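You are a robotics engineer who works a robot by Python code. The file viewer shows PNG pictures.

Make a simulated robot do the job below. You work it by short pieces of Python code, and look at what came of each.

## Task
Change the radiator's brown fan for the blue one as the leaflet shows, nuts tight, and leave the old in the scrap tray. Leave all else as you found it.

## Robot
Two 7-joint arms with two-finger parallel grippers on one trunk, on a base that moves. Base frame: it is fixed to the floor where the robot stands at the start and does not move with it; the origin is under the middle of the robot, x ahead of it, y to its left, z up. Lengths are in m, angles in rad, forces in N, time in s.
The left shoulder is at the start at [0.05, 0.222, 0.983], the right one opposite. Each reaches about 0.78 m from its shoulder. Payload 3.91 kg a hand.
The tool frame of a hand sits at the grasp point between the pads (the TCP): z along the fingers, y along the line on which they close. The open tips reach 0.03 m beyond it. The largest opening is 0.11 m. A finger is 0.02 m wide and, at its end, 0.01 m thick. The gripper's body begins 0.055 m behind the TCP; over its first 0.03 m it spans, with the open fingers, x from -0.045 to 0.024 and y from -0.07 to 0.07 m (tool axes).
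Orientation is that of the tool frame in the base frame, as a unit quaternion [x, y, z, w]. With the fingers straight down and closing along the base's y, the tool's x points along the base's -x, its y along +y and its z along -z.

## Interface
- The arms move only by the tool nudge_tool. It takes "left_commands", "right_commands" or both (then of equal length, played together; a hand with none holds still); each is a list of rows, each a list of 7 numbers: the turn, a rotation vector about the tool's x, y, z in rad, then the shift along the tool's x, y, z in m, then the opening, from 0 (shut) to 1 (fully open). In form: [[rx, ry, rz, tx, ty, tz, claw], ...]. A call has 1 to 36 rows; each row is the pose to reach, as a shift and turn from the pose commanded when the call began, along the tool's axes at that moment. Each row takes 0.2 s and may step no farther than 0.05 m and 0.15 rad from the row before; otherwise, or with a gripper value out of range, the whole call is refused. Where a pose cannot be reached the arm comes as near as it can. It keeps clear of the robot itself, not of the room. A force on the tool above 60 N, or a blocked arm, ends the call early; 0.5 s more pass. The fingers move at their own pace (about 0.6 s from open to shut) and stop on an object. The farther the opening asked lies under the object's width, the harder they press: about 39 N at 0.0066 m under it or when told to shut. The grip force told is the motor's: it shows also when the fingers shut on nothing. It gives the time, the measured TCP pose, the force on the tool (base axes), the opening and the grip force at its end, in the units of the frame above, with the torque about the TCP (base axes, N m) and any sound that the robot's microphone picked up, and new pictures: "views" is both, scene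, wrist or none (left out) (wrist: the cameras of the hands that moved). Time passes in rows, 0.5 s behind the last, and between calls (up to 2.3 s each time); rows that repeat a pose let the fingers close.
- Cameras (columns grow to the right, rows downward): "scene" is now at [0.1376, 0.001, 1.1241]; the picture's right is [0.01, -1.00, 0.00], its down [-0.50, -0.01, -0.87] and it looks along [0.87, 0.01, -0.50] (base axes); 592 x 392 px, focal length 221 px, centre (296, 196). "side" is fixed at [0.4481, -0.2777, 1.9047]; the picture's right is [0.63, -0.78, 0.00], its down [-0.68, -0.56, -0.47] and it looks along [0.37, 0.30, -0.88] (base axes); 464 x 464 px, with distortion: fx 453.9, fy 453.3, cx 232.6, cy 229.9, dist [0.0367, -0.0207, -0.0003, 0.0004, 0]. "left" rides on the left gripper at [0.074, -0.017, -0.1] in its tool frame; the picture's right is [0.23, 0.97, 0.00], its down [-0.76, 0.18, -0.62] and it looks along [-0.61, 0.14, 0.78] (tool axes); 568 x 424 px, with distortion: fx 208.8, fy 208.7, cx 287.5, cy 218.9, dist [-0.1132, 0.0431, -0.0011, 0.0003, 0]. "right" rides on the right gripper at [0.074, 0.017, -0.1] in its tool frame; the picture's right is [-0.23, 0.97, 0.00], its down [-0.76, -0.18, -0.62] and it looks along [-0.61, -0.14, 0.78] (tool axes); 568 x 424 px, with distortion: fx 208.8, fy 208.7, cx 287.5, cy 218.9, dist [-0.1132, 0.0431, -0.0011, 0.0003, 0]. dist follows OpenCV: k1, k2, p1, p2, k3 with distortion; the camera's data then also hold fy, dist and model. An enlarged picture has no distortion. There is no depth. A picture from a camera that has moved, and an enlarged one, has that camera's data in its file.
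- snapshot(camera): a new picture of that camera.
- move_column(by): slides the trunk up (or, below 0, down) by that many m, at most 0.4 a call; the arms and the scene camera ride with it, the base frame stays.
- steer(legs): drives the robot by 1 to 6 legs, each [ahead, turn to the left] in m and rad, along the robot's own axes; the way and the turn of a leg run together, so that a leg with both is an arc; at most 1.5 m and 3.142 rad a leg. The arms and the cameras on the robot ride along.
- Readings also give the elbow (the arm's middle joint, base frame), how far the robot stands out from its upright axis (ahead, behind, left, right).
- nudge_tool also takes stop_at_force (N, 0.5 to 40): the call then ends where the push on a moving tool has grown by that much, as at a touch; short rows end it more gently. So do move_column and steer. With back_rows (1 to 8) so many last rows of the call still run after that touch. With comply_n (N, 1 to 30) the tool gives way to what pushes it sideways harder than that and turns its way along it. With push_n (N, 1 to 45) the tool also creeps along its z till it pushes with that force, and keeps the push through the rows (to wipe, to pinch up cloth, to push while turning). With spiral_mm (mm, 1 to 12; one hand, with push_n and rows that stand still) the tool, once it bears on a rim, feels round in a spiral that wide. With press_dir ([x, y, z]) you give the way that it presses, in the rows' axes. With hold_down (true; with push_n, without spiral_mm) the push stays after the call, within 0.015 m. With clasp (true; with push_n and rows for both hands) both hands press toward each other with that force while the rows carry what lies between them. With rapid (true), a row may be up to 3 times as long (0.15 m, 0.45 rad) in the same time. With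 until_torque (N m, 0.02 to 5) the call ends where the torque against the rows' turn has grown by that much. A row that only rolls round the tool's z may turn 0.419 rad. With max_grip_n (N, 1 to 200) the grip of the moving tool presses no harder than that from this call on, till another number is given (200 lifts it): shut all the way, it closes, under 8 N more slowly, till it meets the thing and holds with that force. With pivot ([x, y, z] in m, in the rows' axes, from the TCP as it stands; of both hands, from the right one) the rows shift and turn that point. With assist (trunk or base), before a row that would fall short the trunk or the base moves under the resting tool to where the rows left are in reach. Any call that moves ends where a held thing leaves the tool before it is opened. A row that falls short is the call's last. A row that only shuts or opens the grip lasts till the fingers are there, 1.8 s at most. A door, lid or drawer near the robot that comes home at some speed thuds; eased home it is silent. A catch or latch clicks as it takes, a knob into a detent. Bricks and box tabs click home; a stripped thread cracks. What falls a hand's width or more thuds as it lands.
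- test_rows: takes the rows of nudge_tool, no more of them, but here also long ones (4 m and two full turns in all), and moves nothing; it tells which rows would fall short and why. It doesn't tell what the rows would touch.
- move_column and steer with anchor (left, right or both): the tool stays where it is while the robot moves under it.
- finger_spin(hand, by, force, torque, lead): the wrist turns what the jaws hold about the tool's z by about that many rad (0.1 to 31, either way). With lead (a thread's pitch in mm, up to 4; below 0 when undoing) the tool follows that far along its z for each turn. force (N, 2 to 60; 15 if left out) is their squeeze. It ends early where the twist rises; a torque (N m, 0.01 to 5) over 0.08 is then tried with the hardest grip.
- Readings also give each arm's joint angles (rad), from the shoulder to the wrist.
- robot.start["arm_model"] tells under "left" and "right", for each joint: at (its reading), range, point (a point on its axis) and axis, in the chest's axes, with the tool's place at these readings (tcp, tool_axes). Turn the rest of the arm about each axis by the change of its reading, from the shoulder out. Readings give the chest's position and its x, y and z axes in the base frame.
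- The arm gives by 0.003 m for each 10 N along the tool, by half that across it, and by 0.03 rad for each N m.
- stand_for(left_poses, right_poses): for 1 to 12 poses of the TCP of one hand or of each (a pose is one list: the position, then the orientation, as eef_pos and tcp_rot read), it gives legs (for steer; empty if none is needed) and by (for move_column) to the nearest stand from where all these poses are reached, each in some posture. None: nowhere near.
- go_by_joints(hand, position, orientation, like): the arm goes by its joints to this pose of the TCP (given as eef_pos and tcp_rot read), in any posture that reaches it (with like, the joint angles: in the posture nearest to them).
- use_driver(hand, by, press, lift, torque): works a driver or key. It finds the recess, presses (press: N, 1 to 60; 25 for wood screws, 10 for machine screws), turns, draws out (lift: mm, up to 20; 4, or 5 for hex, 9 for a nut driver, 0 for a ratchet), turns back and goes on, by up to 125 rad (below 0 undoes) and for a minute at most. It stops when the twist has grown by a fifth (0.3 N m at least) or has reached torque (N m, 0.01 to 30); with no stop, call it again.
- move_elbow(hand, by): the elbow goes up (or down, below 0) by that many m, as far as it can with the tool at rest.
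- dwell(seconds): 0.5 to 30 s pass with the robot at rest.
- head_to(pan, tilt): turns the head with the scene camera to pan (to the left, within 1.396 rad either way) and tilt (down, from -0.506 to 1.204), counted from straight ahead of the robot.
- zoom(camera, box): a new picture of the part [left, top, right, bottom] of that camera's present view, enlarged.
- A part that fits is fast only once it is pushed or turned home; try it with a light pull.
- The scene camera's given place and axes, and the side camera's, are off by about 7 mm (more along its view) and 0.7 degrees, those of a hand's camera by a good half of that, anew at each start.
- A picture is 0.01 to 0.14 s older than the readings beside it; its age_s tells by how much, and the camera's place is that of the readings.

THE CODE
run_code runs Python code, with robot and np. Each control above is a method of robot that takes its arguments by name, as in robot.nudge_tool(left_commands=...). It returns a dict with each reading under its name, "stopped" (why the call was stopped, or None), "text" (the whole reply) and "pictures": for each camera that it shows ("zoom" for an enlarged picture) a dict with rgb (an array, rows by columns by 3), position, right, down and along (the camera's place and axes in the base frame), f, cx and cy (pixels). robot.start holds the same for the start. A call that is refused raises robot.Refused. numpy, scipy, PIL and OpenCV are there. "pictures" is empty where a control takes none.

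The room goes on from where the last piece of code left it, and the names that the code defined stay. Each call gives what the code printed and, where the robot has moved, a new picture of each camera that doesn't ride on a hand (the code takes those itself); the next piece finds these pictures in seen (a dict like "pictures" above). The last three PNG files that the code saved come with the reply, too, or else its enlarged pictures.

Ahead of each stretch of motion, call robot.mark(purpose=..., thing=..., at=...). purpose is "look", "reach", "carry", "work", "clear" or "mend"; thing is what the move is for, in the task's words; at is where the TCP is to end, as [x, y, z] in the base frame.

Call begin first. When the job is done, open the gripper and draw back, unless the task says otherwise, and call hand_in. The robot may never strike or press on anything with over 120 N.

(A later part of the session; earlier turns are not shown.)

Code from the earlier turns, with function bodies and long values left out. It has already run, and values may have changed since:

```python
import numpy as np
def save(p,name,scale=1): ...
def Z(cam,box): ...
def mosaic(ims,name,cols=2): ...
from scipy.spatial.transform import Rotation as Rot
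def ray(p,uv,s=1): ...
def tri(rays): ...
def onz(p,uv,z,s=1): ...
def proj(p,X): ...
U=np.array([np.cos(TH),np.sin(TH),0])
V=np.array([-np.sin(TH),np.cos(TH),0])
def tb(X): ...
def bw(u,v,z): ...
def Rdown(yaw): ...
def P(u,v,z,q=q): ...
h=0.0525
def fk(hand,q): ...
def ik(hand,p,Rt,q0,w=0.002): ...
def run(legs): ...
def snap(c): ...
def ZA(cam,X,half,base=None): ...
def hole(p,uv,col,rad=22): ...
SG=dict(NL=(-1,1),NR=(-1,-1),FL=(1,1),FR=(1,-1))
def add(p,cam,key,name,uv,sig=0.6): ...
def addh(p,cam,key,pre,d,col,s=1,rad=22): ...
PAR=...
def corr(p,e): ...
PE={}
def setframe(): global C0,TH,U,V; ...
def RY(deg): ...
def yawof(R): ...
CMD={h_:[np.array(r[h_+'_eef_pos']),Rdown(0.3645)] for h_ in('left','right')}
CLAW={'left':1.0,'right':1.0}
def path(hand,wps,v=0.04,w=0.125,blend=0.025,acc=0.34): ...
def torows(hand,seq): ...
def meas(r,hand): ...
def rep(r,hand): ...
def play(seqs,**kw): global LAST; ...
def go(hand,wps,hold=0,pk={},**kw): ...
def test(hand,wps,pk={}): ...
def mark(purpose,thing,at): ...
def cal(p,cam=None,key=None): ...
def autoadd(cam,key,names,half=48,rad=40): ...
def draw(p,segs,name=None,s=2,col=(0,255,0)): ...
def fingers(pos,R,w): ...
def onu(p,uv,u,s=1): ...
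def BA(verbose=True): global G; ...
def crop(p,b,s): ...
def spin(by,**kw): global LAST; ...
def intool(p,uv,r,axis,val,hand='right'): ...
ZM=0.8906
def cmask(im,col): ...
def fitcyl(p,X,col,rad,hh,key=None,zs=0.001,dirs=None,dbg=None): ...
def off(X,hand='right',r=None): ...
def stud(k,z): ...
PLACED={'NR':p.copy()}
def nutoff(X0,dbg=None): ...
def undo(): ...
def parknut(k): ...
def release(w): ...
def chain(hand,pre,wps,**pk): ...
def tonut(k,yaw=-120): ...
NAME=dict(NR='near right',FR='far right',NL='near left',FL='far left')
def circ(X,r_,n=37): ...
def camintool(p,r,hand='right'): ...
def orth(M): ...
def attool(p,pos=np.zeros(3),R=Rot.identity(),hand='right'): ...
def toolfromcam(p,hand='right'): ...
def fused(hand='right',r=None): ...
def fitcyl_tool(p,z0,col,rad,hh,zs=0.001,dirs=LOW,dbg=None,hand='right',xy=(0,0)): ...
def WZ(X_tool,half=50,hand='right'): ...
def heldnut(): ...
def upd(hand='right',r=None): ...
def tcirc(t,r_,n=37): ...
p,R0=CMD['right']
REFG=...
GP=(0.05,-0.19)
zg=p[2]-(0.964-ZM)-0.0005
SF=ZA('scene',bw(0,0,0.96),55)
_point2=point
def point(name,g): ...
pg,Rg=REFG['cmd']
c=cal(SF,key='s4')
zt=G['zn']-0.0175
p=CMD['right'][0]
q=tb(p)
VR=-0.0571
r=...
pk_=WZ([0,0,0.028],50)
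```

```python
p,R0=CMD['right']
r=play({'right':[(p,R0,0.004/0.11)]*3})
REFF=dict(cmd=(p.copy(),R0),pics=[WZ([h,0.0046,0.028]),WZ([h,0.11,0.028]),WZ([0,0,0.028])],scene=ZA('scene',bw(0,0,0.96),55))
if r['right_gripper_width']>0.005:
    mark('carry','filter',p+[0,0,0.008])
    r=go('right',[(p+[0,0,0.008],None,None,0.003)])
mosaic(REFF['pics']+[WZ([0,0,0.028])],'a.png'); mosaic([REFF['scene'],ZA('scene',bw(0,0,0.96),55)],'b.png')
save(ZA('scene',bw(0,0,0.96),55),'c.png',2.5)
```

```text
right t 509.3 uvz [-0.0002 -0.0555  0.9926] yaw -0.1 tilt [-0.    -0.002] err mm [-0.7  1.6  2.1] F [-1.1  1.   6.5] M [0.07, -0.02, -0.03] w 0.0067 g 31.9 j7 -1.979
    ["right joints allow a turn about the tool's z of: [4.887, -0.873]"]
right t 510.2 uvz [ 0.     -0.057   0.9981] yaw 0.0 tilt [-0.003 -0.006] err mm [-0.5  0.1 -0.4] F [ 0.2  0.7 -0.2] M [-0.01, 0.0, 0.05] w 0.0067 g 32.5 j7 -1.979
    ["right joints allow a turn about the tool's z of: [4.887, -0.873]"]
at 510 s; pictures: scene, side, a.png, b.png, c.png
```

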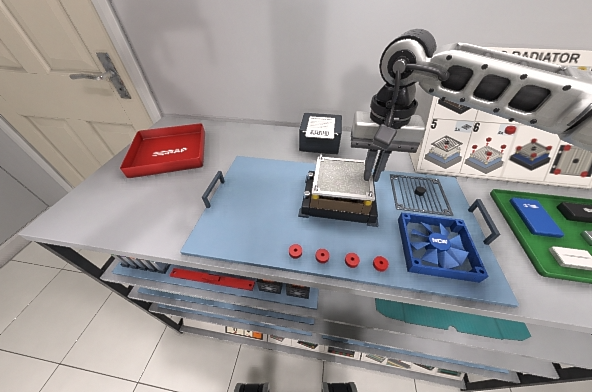

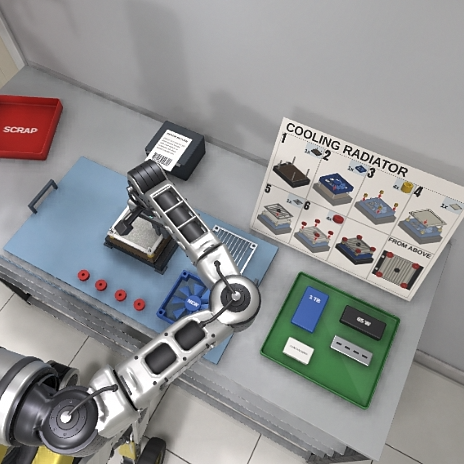

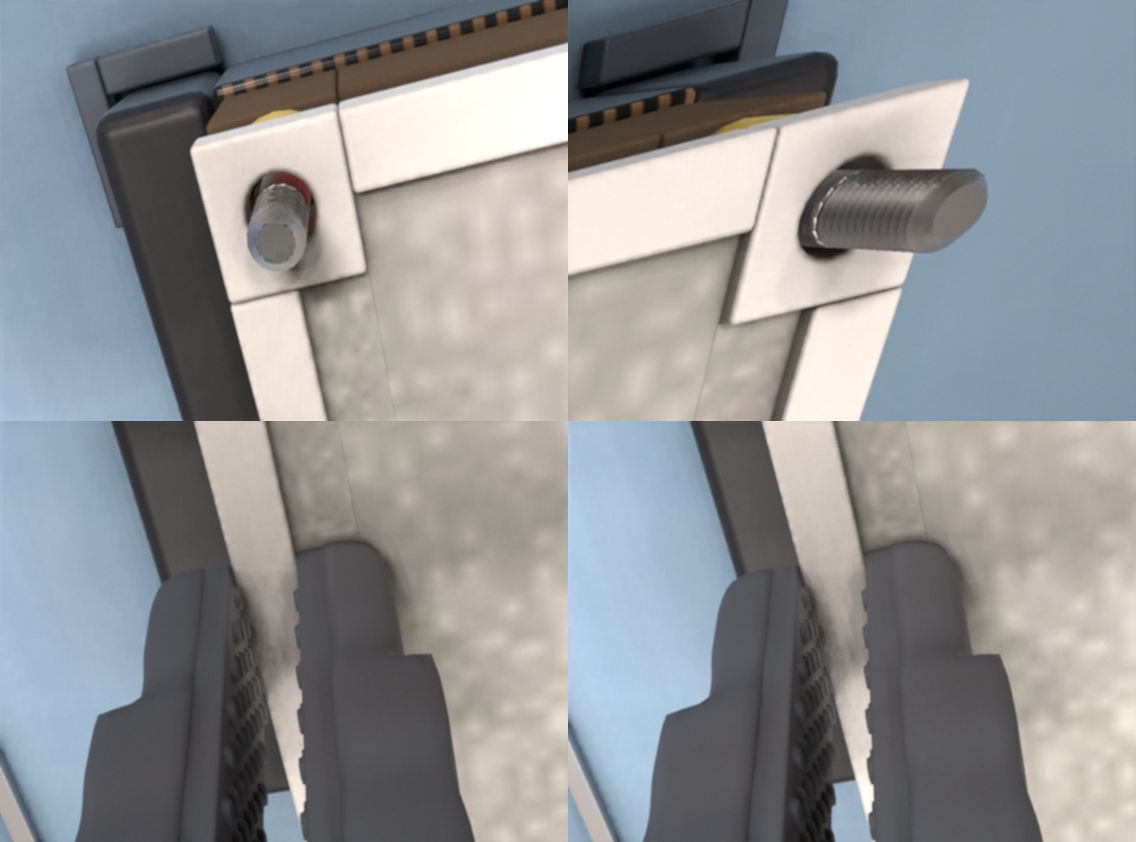

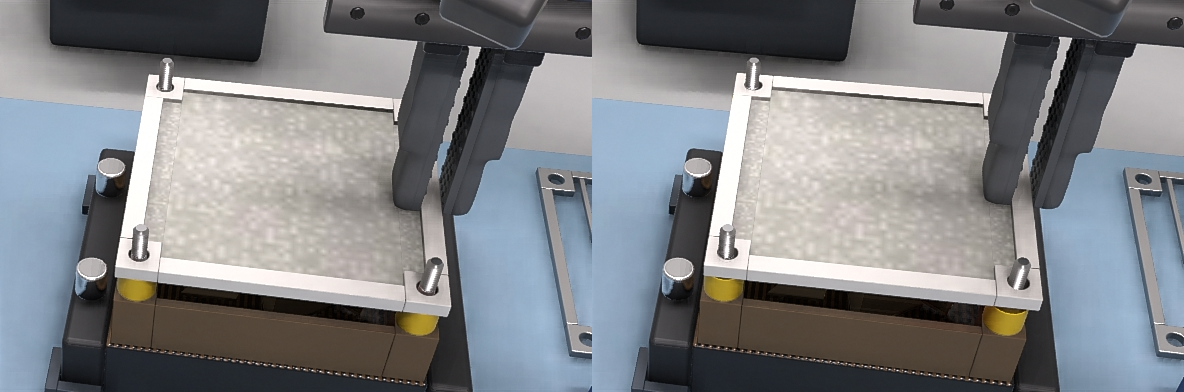

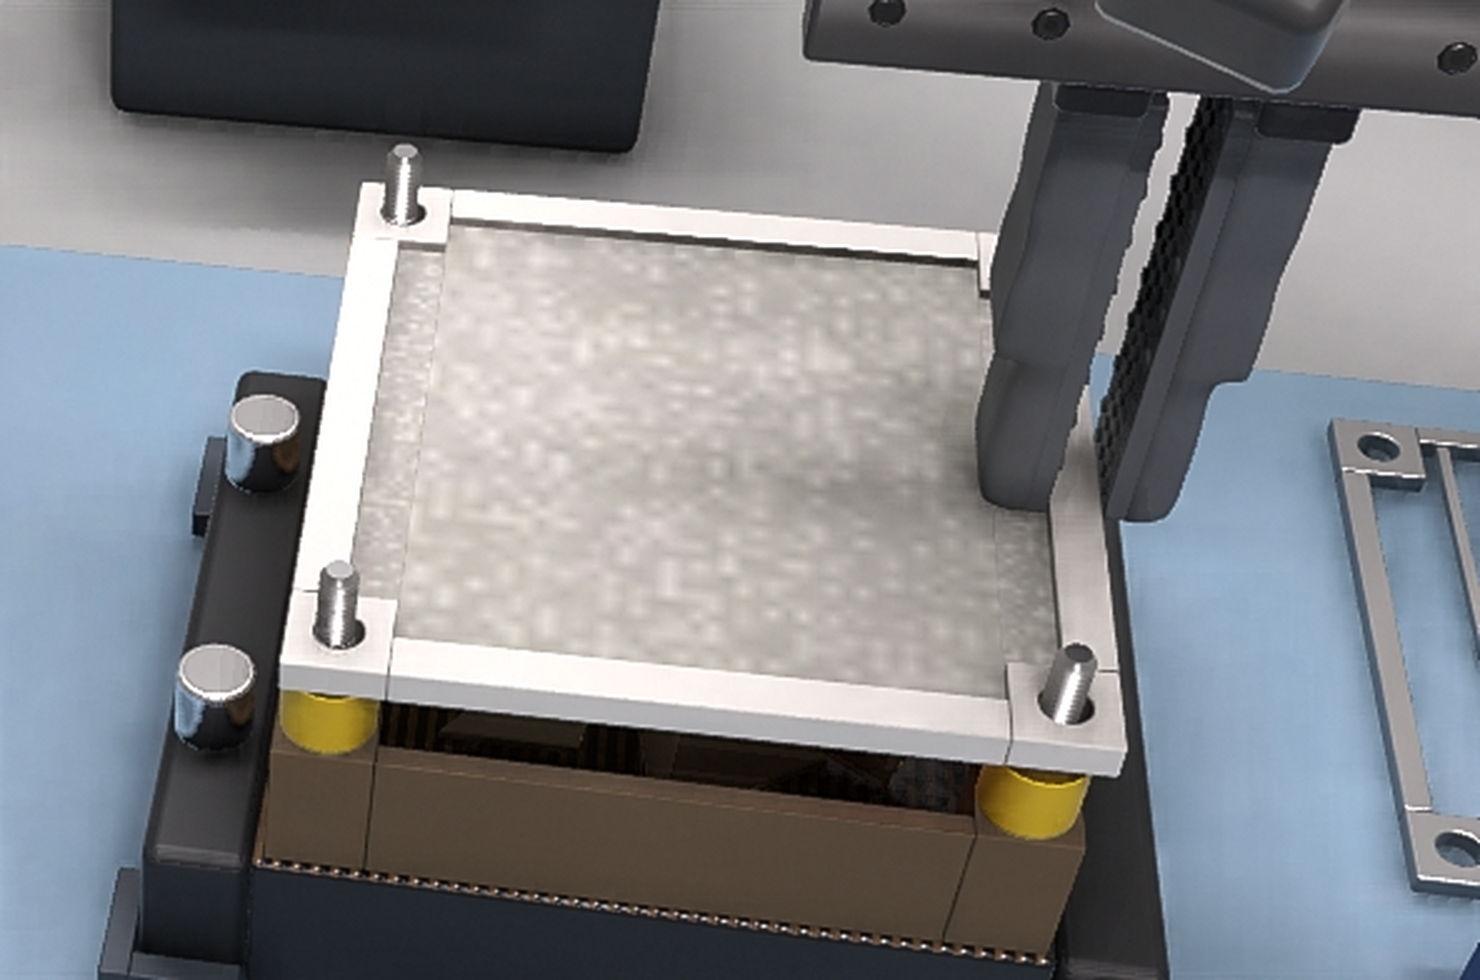

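```python
p=CMD['right'][0]
r=go('right',[(p+[0,0,0.009],None,None,0.004)])
Sx=ZA('scene',bw(0,0,0.97),55); save(Sx,'c.png',2.5)
mosaic([REFF['pics'][0],REFF['pics'][1],WZ([h,0.0046,0.028]),WZ([h,0.11,0.028])],'a.png')
```

```text
right t 511.1 uvz [ 0.0005 -0.0557  1.0051] yaw 0.0 tilt [-0.004 -0.002] err mm [-0.   1.4 -2.4] F [-0.   4.2 -1.5] M [0.02, 0.0, -0.04] w 0.0066 g 31.7 j7 -1.981
    ["right joints allow a turn about the tool's z of: [4.887, -0.873]"]
at 511 s; pictures: scene, side, c.png, a.png
```

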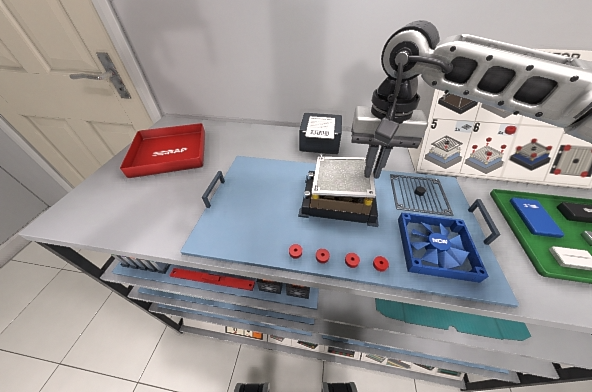

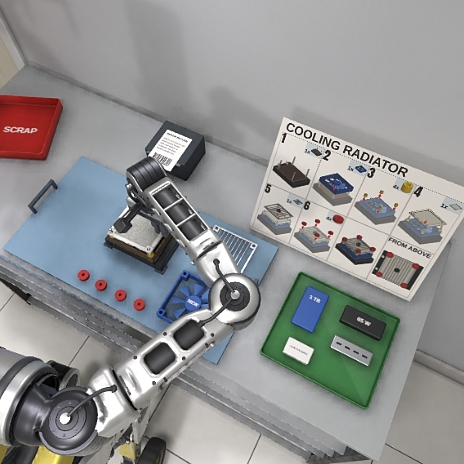

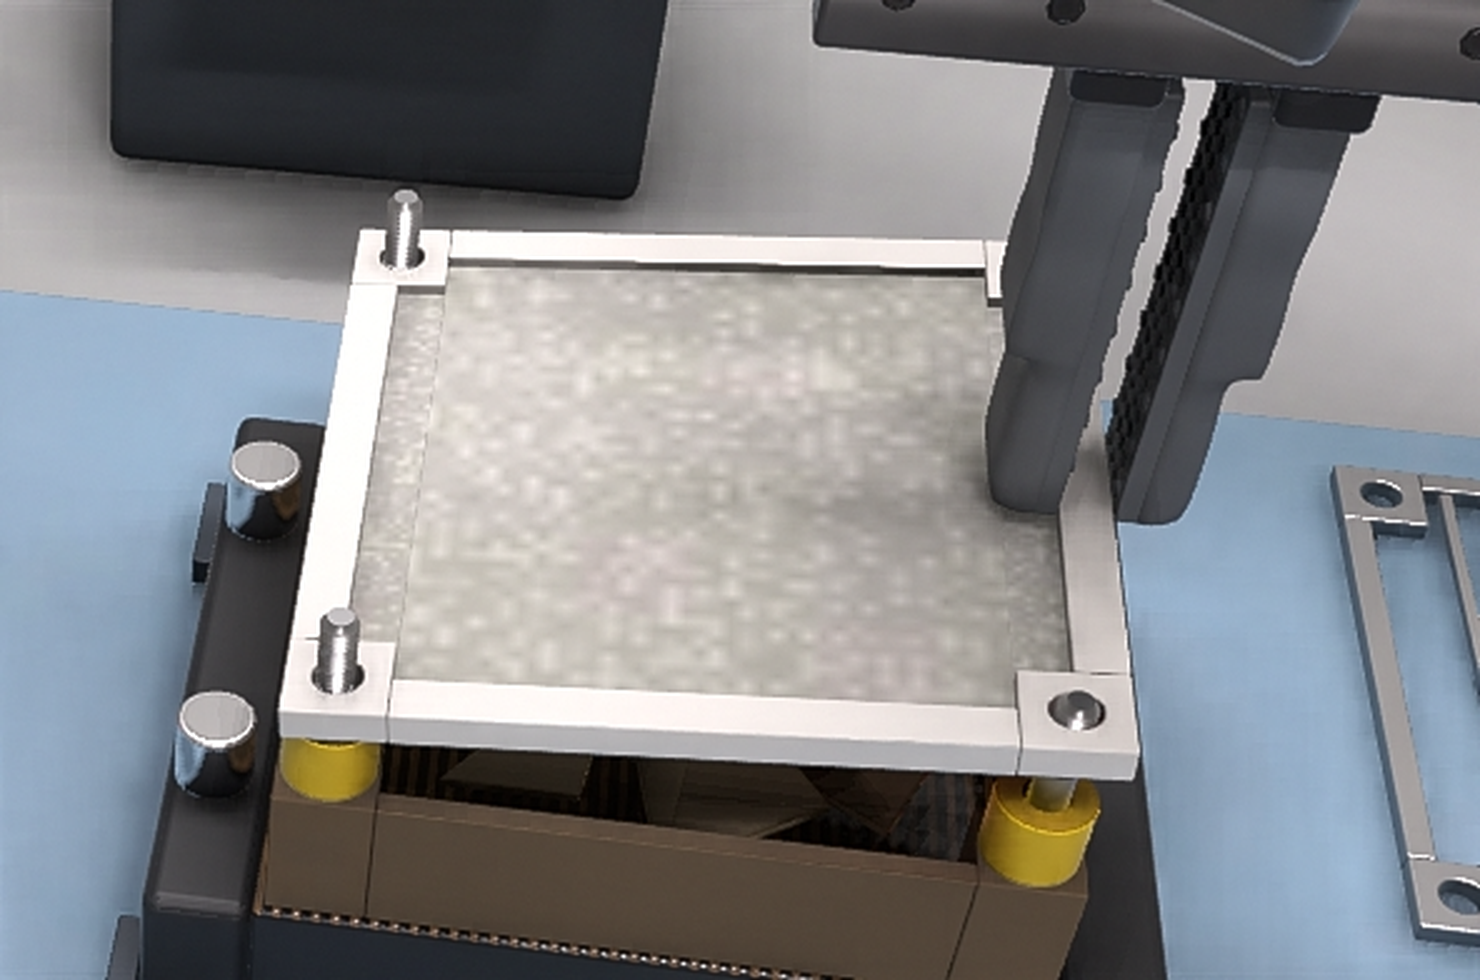

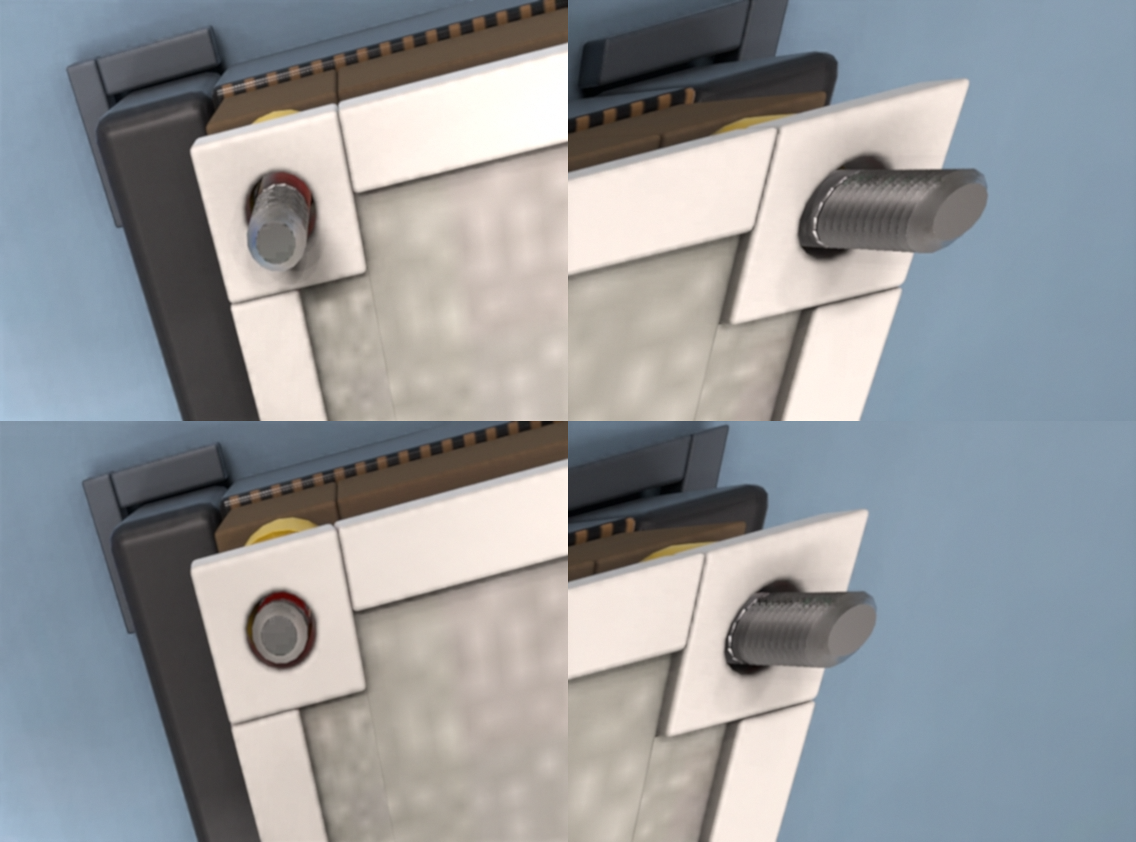

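```python
p,R0=CMD['right']; c=CLAW['right']
mark('mend','filter',p+0.0014*V)
r=play({'right':[(p+0.0007*V,R0,c),(p+0.0014*V,R0,c),(p+0.0014*V,R0,c)]})
Sx=ZA('scene',bw(0,0,0.97),55); save(Sx,'c.png',2.5)
mosaic([WZ([h,0.0046,0.028]),WZ([h,0.11,0.028]),WZ([0,0,0.028])],'a.png')
```

```text
right t 511.8 uvz [-0.0003 -0.0562  1.0073] yaw 0.0 tilt [-0.004 -0.004] err mm [-0.8 -0.5 -0.2] F [-1.   1.   0.1] M [-0.01, 0.02, 0.0] w 0.0066 g 32.2 j7 -1.979
    ["right joints allow a turn about the tool's z of: [4.887, -0.873]"]
at 512 s; pictures: scene, side, c.png, a.png
```

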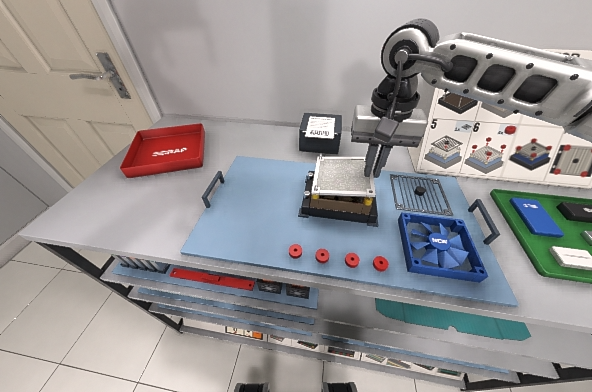

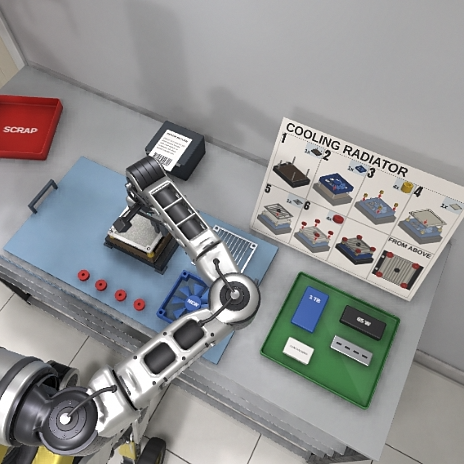

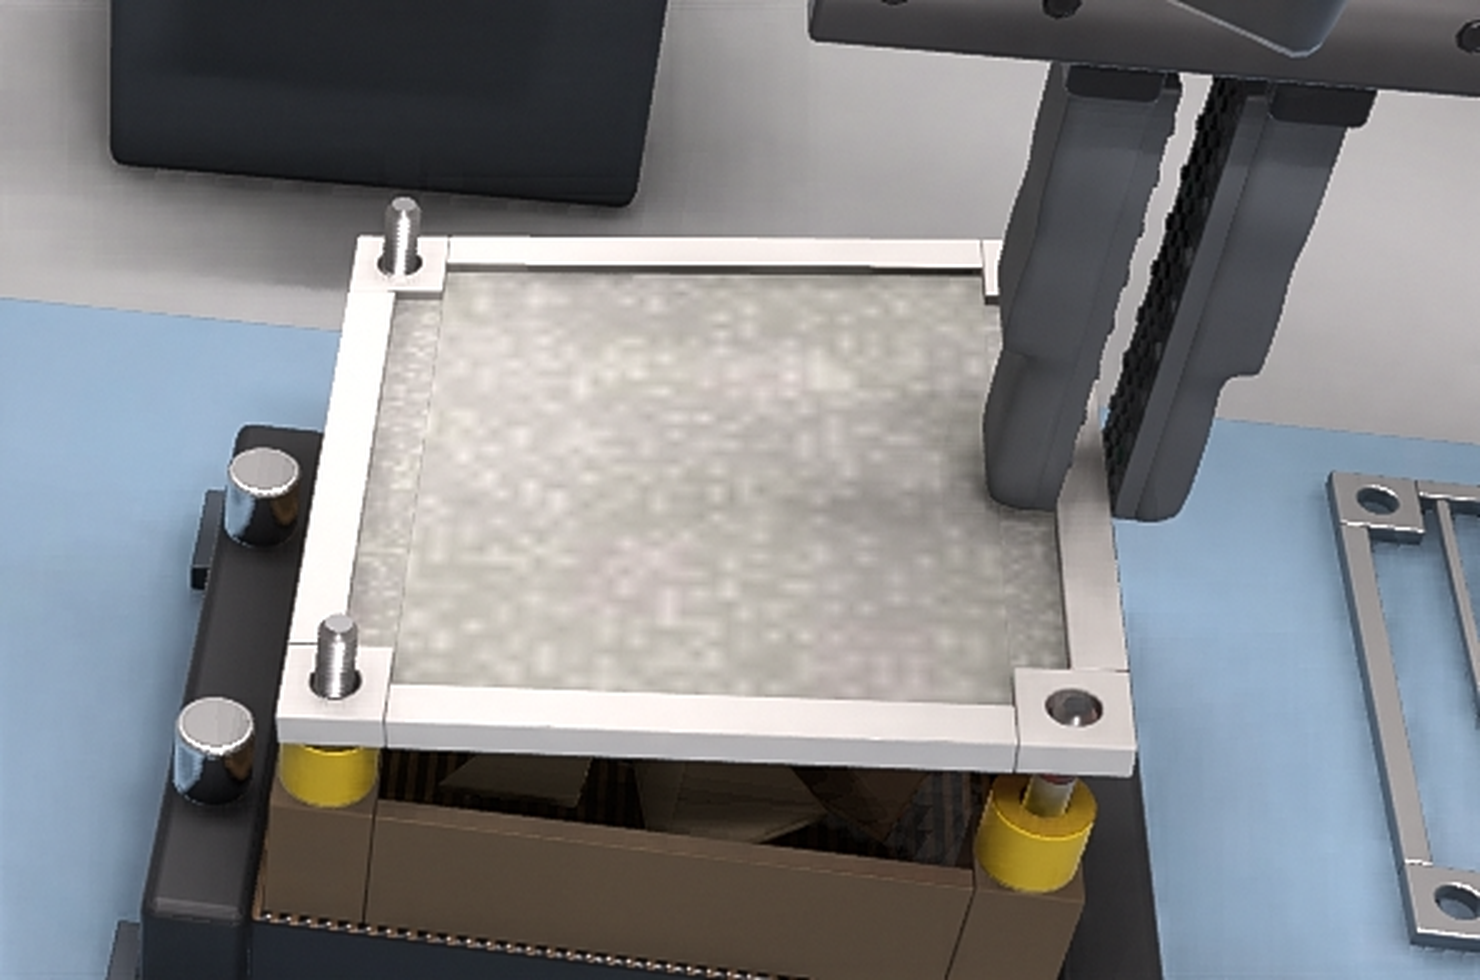

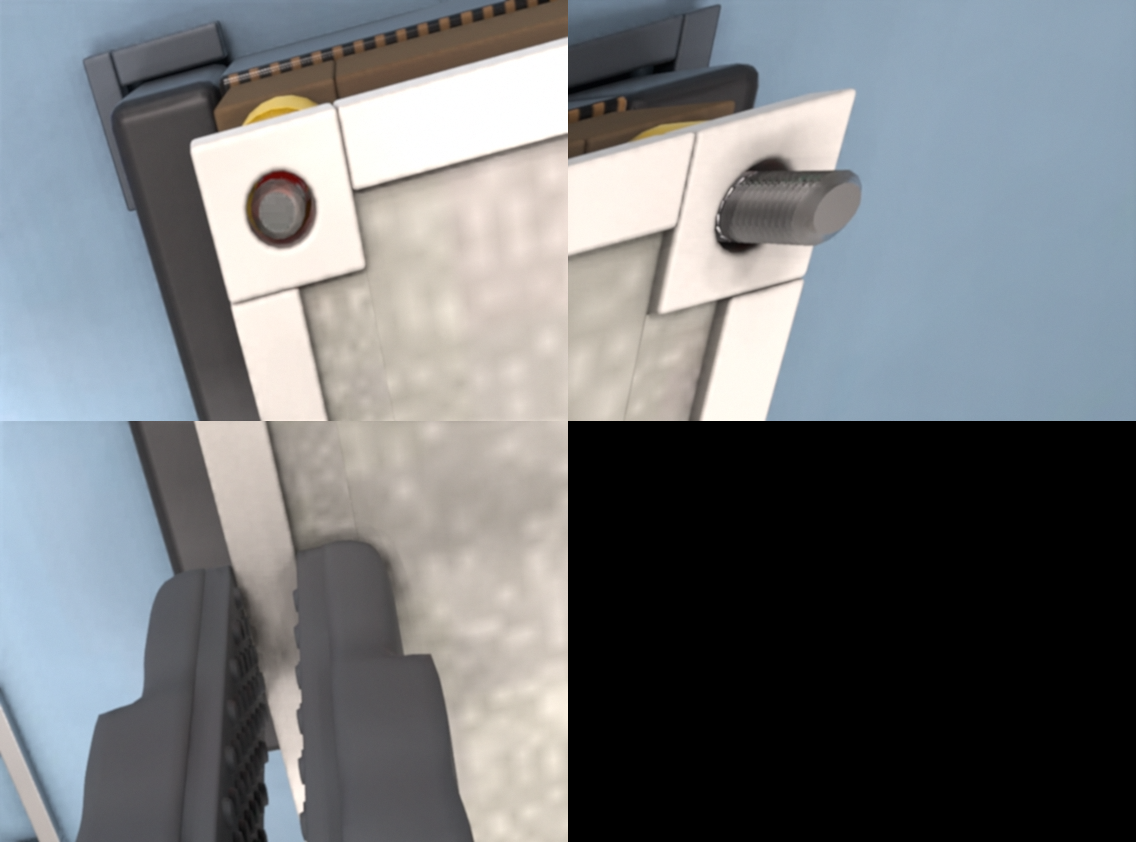

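```python
p,R0=CMD['right']; c=CLAW['right']; piv=p+R0.apply([0,0,0.029]); seq=[]
for f in (0.15,0.4,0.65,0.88,1.0):
    Rr=Rot.from_rotvec(U*np.radians(6.3)*f); seq.append((piv+Rr.apply(p-piv)-0.0005*V*f+[0,0,0.001*f],Rr*R0,c))
mark('mend','filter',seq[-1][0])
r=play({'right':seq})
Sx=ZA('scene',bw(0,0,0.97),55); save(Sx,'c.png',2.5)
mosaic([WZ([h,0.0046,0.028]),WZ([h,0.11,0.035]),WZ([0,0,0.028])],'a.png')
```

```text
right t 513.1 uvz [-0.0005 -0.0596  1.0079] yaw 0.0 tilt [-0.002  0.107] err mm [-1.  -0.2 -0.4] F [ 0.3 -0.2  0. ] M [0.0, 0.01, 0.01] w 0.0067 g 32.2 j7 -2.011
    ["right joints allow a turn about the tool's z of: [5.061, -0.873]"]
at 513 s; pictures: scene, side, c.png, a.png
```

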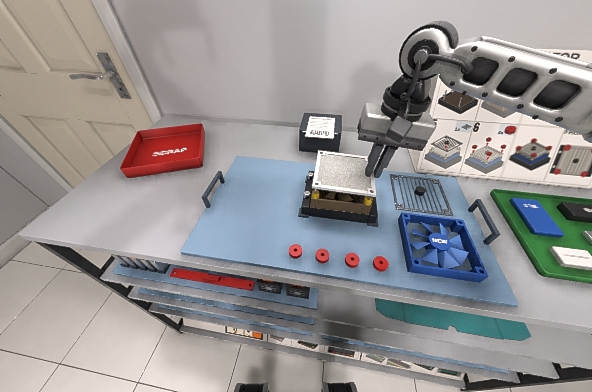

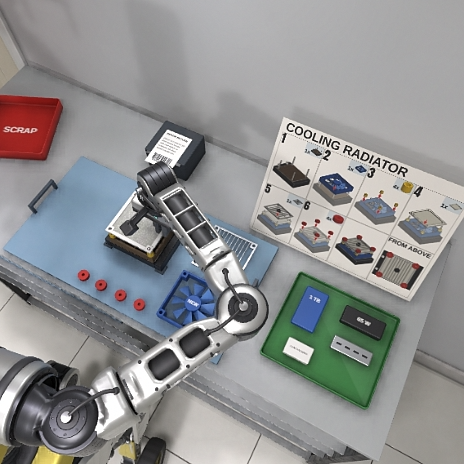

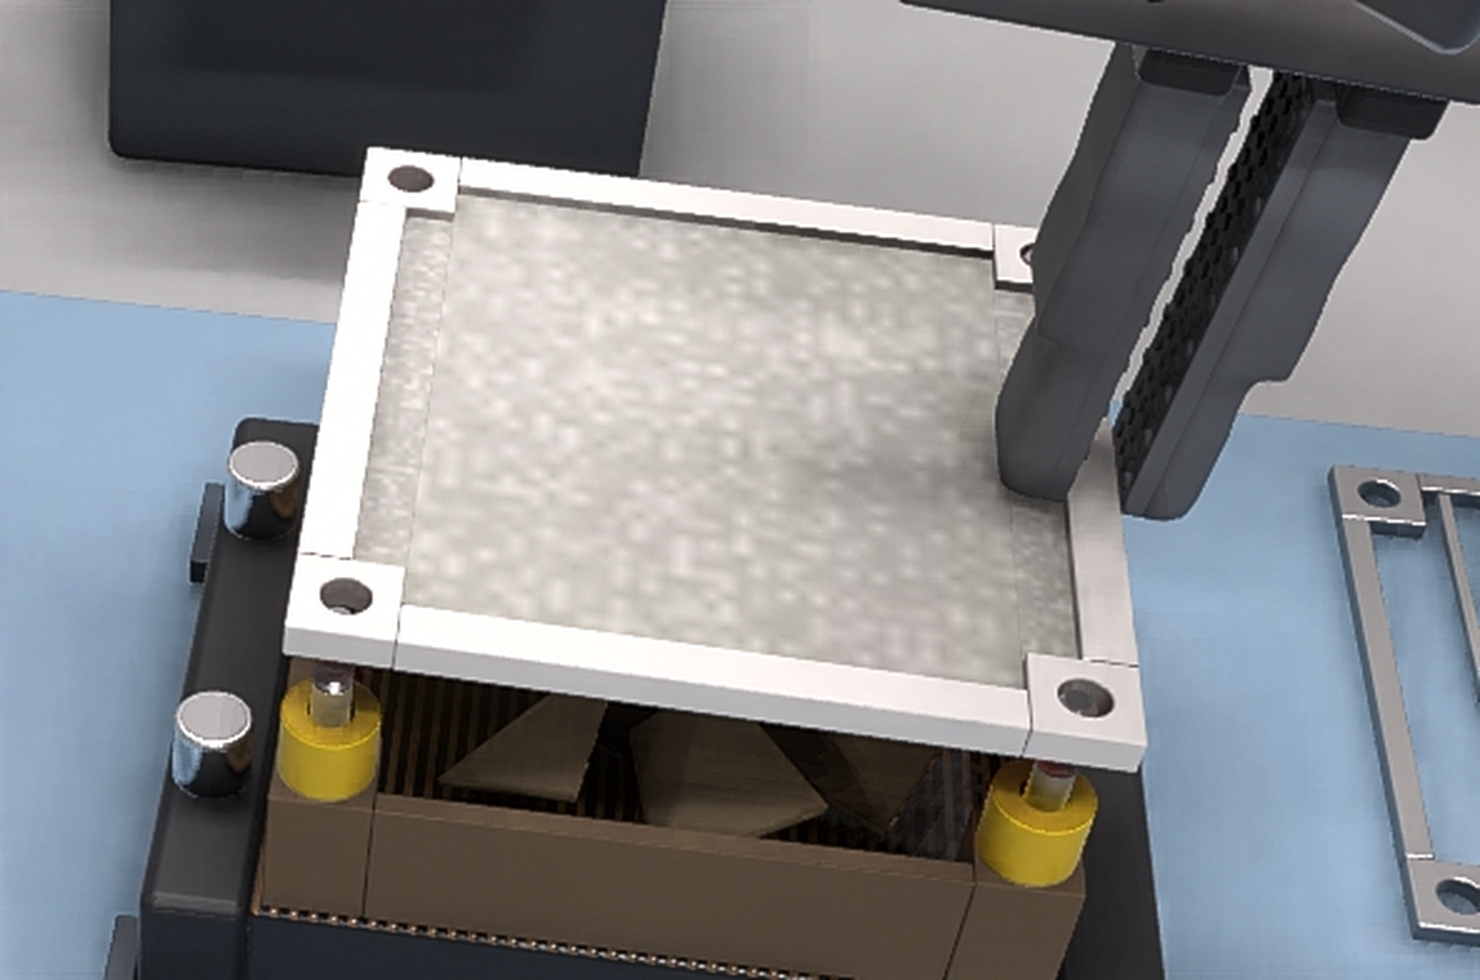

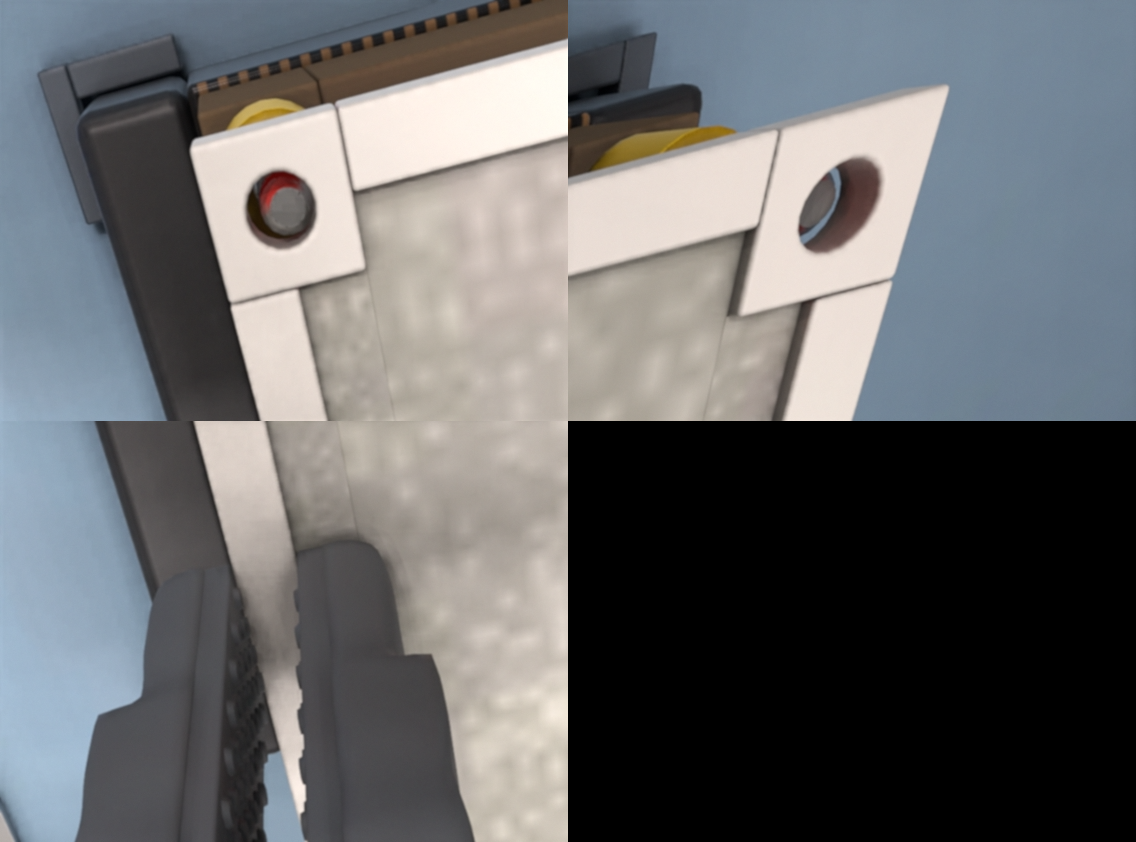

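```python
p,R0=CMD['right']; Rt_=Rot.from_rotvec(U*np.radians(4.3))*RY(0); FP=(-0.11,0.146)
mark('carry','filter',bw(*FP,0.9253))
r=go('right',[(p+[0,0,0.008],None,None,0.005),(p+[0,0,0.028],None,None),(bw(*FP,1.03),Rt_,None),(bw(*FP,0.94),None,None),(bw(*FP,0.9253),None,None,0.006)],pk=dict(blend=0.02,v=0.03)); print(tb(fused()[0]))
save(ZA('scene',bw(-0.11,0.2,0.9),60),'a.png',2); SG0=ZA('scene',bw(0,0,0.95),55); save(SG0,'b.png',2)
mosaic([WZ([h,0.0046,0.028]),WZ([h,0.11,0.035])],'c.png')
```

```text
right t 517.1 uvz [-0.1103  0.1455  0.9262] yaw 0.0 tilt [0.001 0.076] err mm [-0.3 -0.5  0.9] F [ 0.8 -1.4  2.6] M [-0.03, 0.01, 0.01] w 0.0067 g 32.5 j7 -1.496
    ["right joints allow a turn about the tool's z of: [4.538, -1.396]"]
[-0.111   0.1458  0.9265]
at 517 s; pictures: scene, side, a.png, b.png, c.png
```

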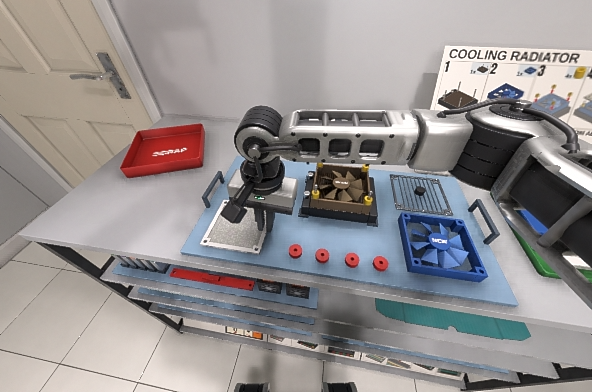

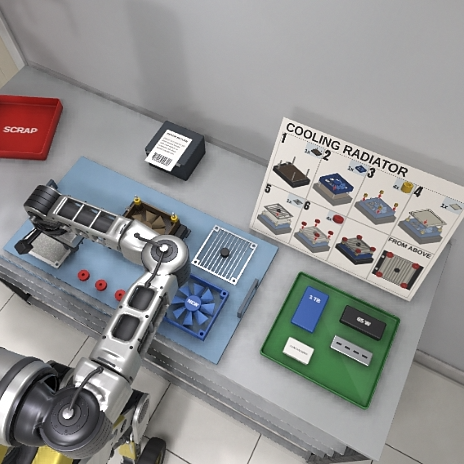

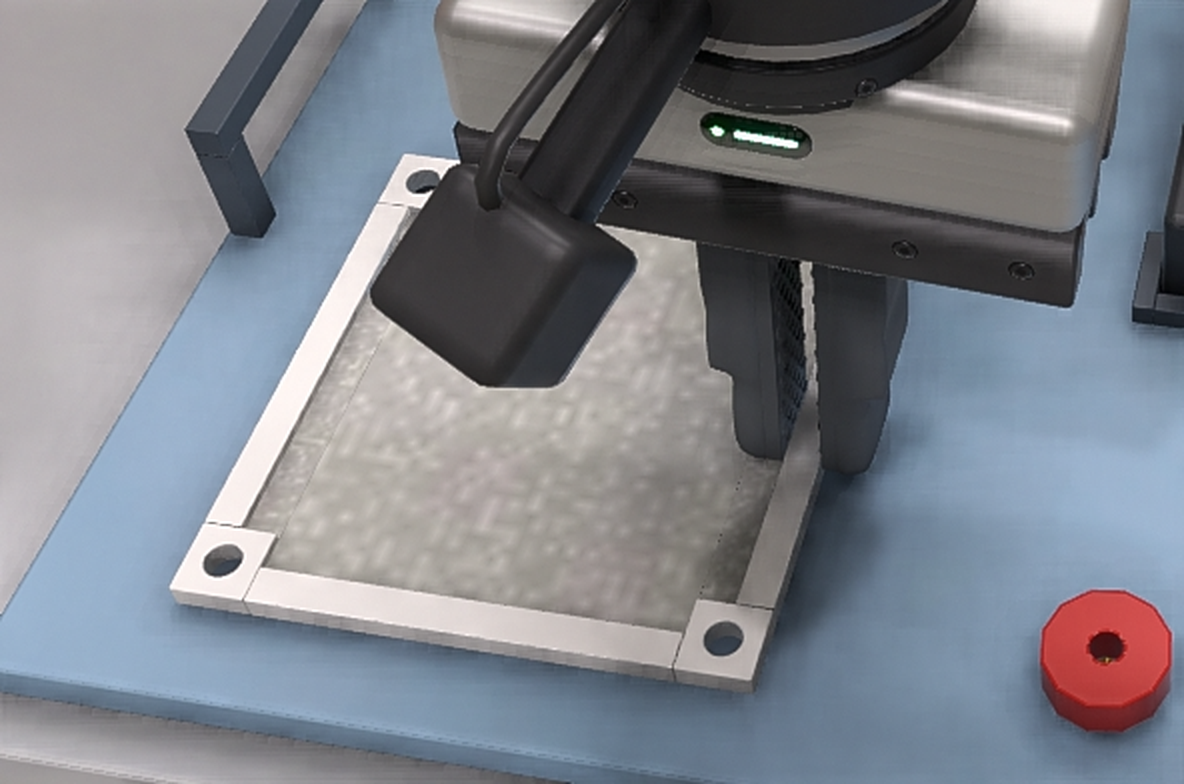

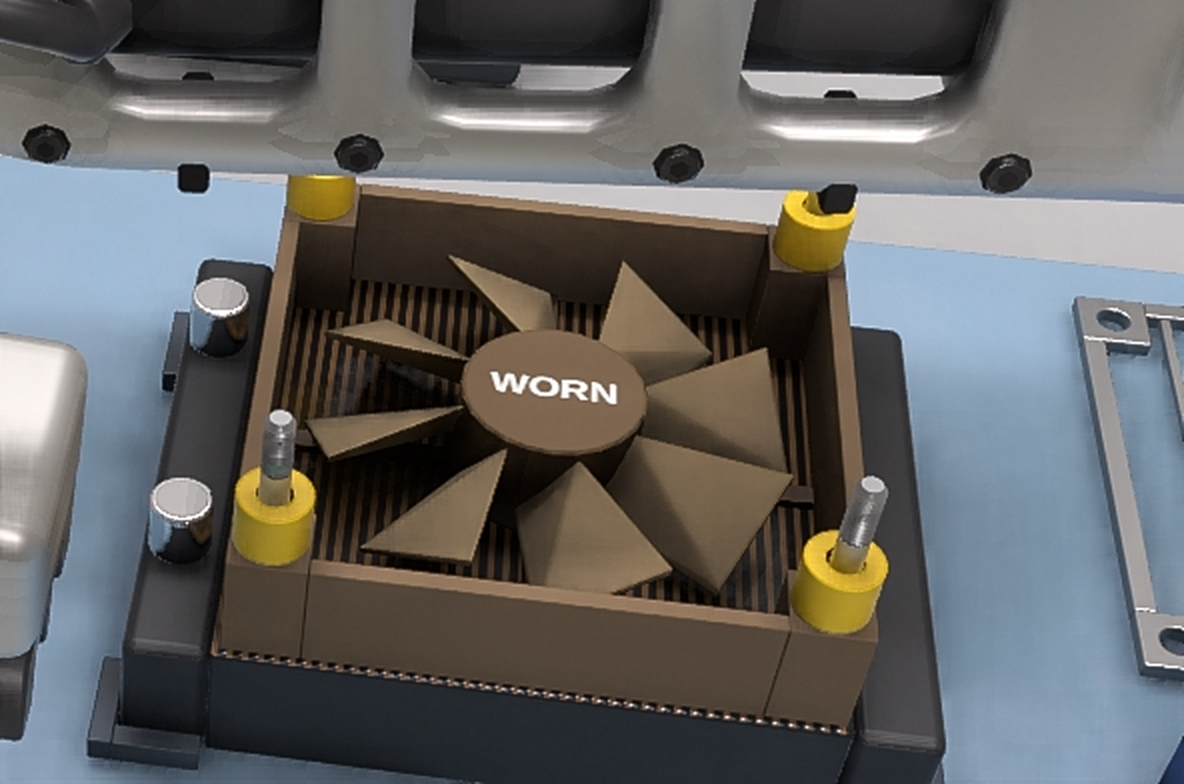

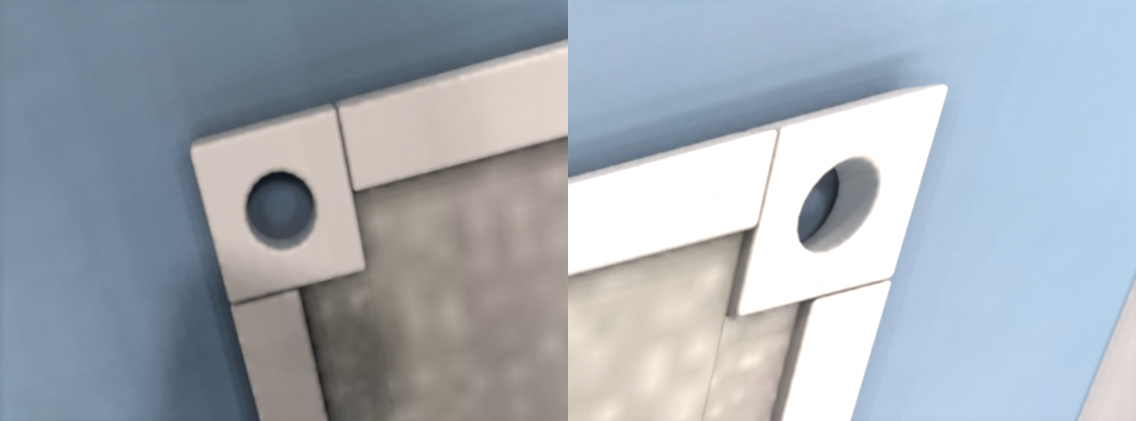

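```python
PLACED['filter']=(CMD['right'][0].copy(),CMD['right'][1])
ZS=0.9785; SP={'NL':(-0.113,0.075),'FL':(-0.113,0.025),'FR':(-0.113,-0.025),'NR':(-0.113,-0.075)}
def tospacer(k,wrel):
    p=CMD['right'][0]; q=tb(p); mark('reach',NAME[k]+' spacer',stud(k,ZS))
    r=play({'right':chain('right',release(wrel),[(p+[0,0,0.025],None,None),(bw(q[0]+0.004,q[1],1.028),RY(0),0.026),(stud(k,1.028),RY(0),None),(stud(k,0.995),None,None),(stud(k,ZS),None,0.026,0.02)],blend=0.02)}); upd()
    return r
r=tospacer('NL',0.018)
p_=WZ([0,0,0.02]); dbg=[]; print(fitcyl_tool(p_,0.021,'y',0.0075,0.012,zs=0.0005,dirs=None,dbg=dbg))
SG1=ZA('scene',bw(0,0,0.95),55)
mosaic(dbg+[ZA('scene',bw(-0.11,0.2,0.9),60)],'a.png'); save(SG1,'b.png',2)
```

```text
right t 520.1 uvz [-0.0534  0.0506  0.9772] yaw 0.0 tilt [-0.002 -0.002] err mm [-0.9 -1.9 -1.3] F [-0.2 -0.1 -0.9] M [0.03, 0.0, 0.0] w 0.0262 g 0.0 j7 -1.695
    ["right joints allow a turn about the tool's z of: [4.712, -1.222]"]
  fused uvz [-0.0532  0.0516  0.9774] cmd est [-0.0527  0.0522  0.9782]
(array([-0.0008,  0.0001,  0.0207]), 1.4604763627886344)
at 520 s; pictures: scene, side, a.png, b.png
```

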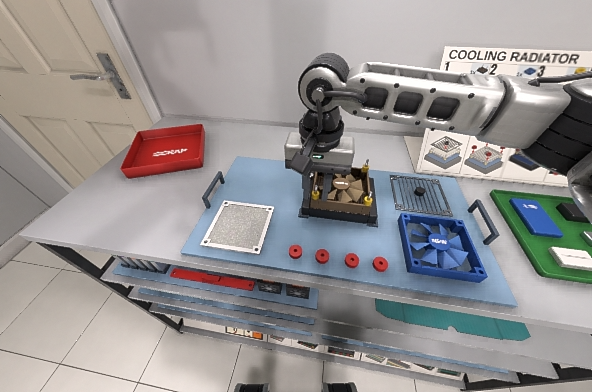

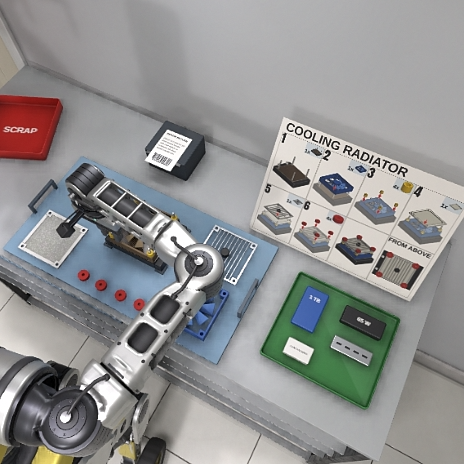

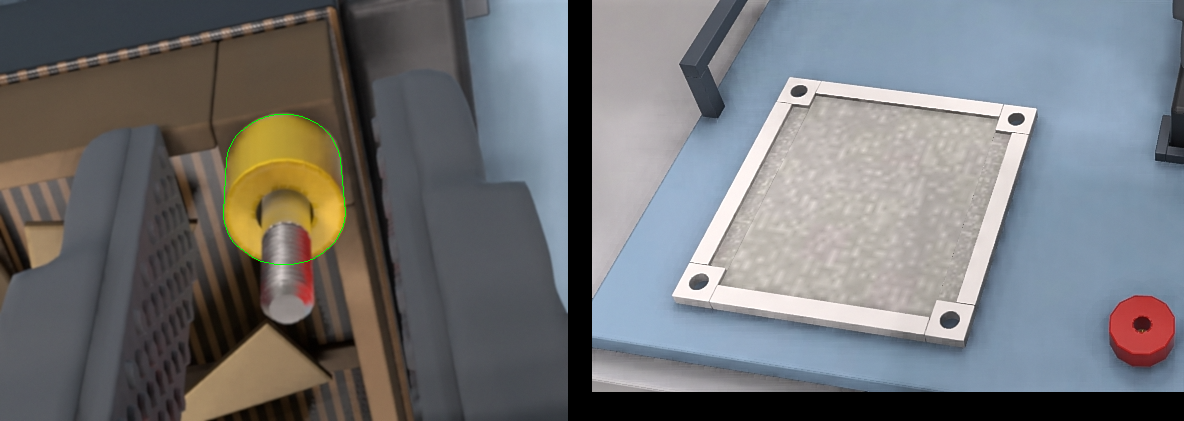

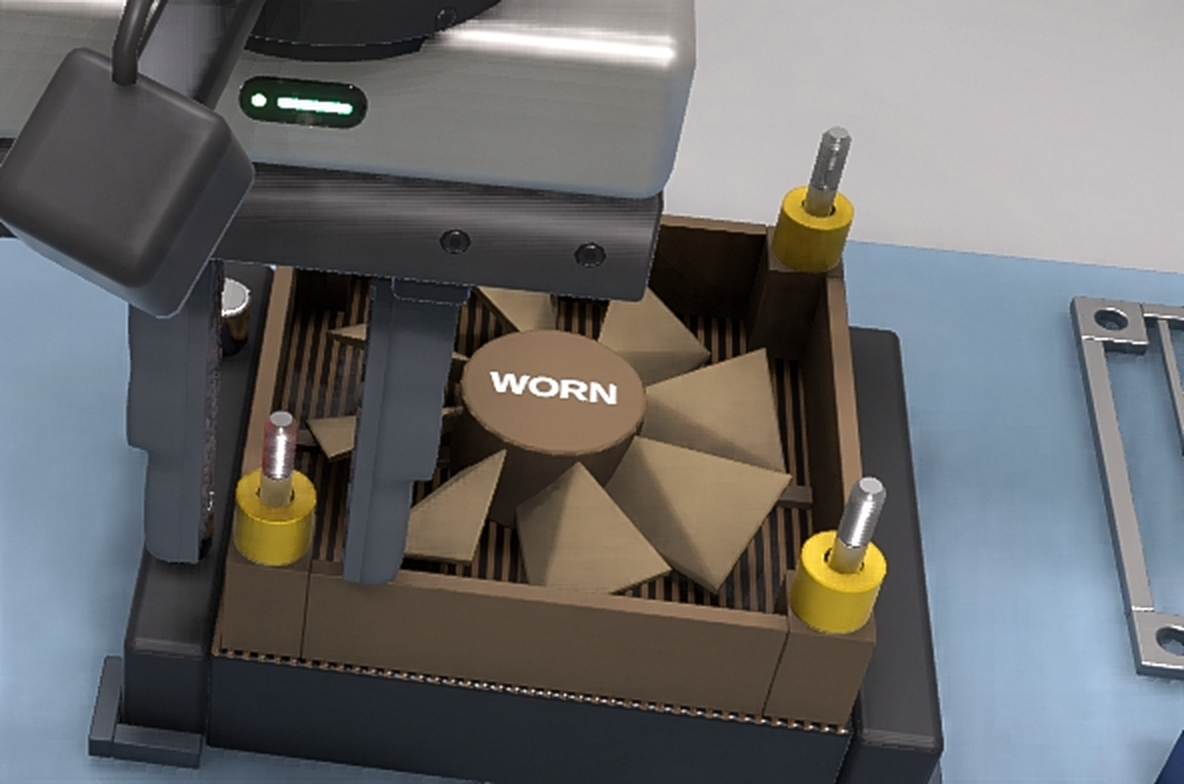

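```python
def parkspacer(k):
    p,R0=CMD['right']; u,v=SP[k]; zp=p[2]-0.055-0.0003
    mark('carry',NAME[k]+' spacer',bw(u,v,zp))
    r=play({'right':chain('right',[(p,R0,0.0115/0.11)]*3,[(p+[0,0,0.033],None,None,0.016),(np.r_[p[:2],1.03],None,None),(bw(u,v,1.025),RY(0),None),(bw(u,v,zp+0.012),None,None),(bw(u,v,zp),None,None,0.008)],blend=0.012)})
    PLACED['s'+k]=CMD['right'][0].copy(); return r
dbg=[]
r=parkspacer('NL'); dbg.append(WZ([0,0,0.022]))
if not r['stopped'] and r['right_gripper_width']>0.0128:
    r=tospacer('FL',0.026); t,e=fitcyl_tool(WZ([0,0,0.02]),0.021,'y',0.0075,0.012,zs=0.0005,dirs=None,dbg=dbg); print(t,e)
    if abs(t[1])<0.0015 and abs(t[0])<0.003 and not r['stopped']:
        r=parkspacer('FL'); dbg.append(WZ([0,0,0.022]))
mosaic(dbg,'a.png')
```

```text
right t 523.5 uvz [-0.1157  0.0753  0.9222] yaw 0.0 tilt [-0.004 -0.002] err mm [-2.7  0.3 -0.7] F [-0.1  0.1 -0.5] M [-0.02, 0.03, -0.01] w 0.0143 g 14.8 j7 -1.485
    ["right joints allow a turn about the tool's z of: [4.538, -1.396]"]
right t 526.7 uvz [0.0522 0.0516 0.9772] yaw 0.0 tilt [-0.004 -0.004] err mm [-0.3 -0.9 -1.3] F [-0.1 -0.4  0.5] M [0.01, -0.02, -0.05] w 0.0264 g 0.1 j7 -2.082
    ["right joints allow a turn about the tool's z of: [5.061, -0.873]"]
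  fused uvz [0.0516 0.0524 0.9779] cmd est [0.0522 0.0525 0.9783]
[-0.0002  0.0001  0.0215] 1.38206060798057
right t 530.6 uvz [-0.1133  0.0248  0.9215] yaw 0.1 tilt [-0.004 -0.004] err mm [-0.3 -0.2 -1.5] F [-0.1  0.9  0.1] M [-0.02, 0.0, -0.05] w 0.0143 g 14.9 j7 -1.517
    ["right joints allow a turn about the tool's z of: [4.538, -1.396]"]
at 531 s; pictures: scene, side, a.png
```

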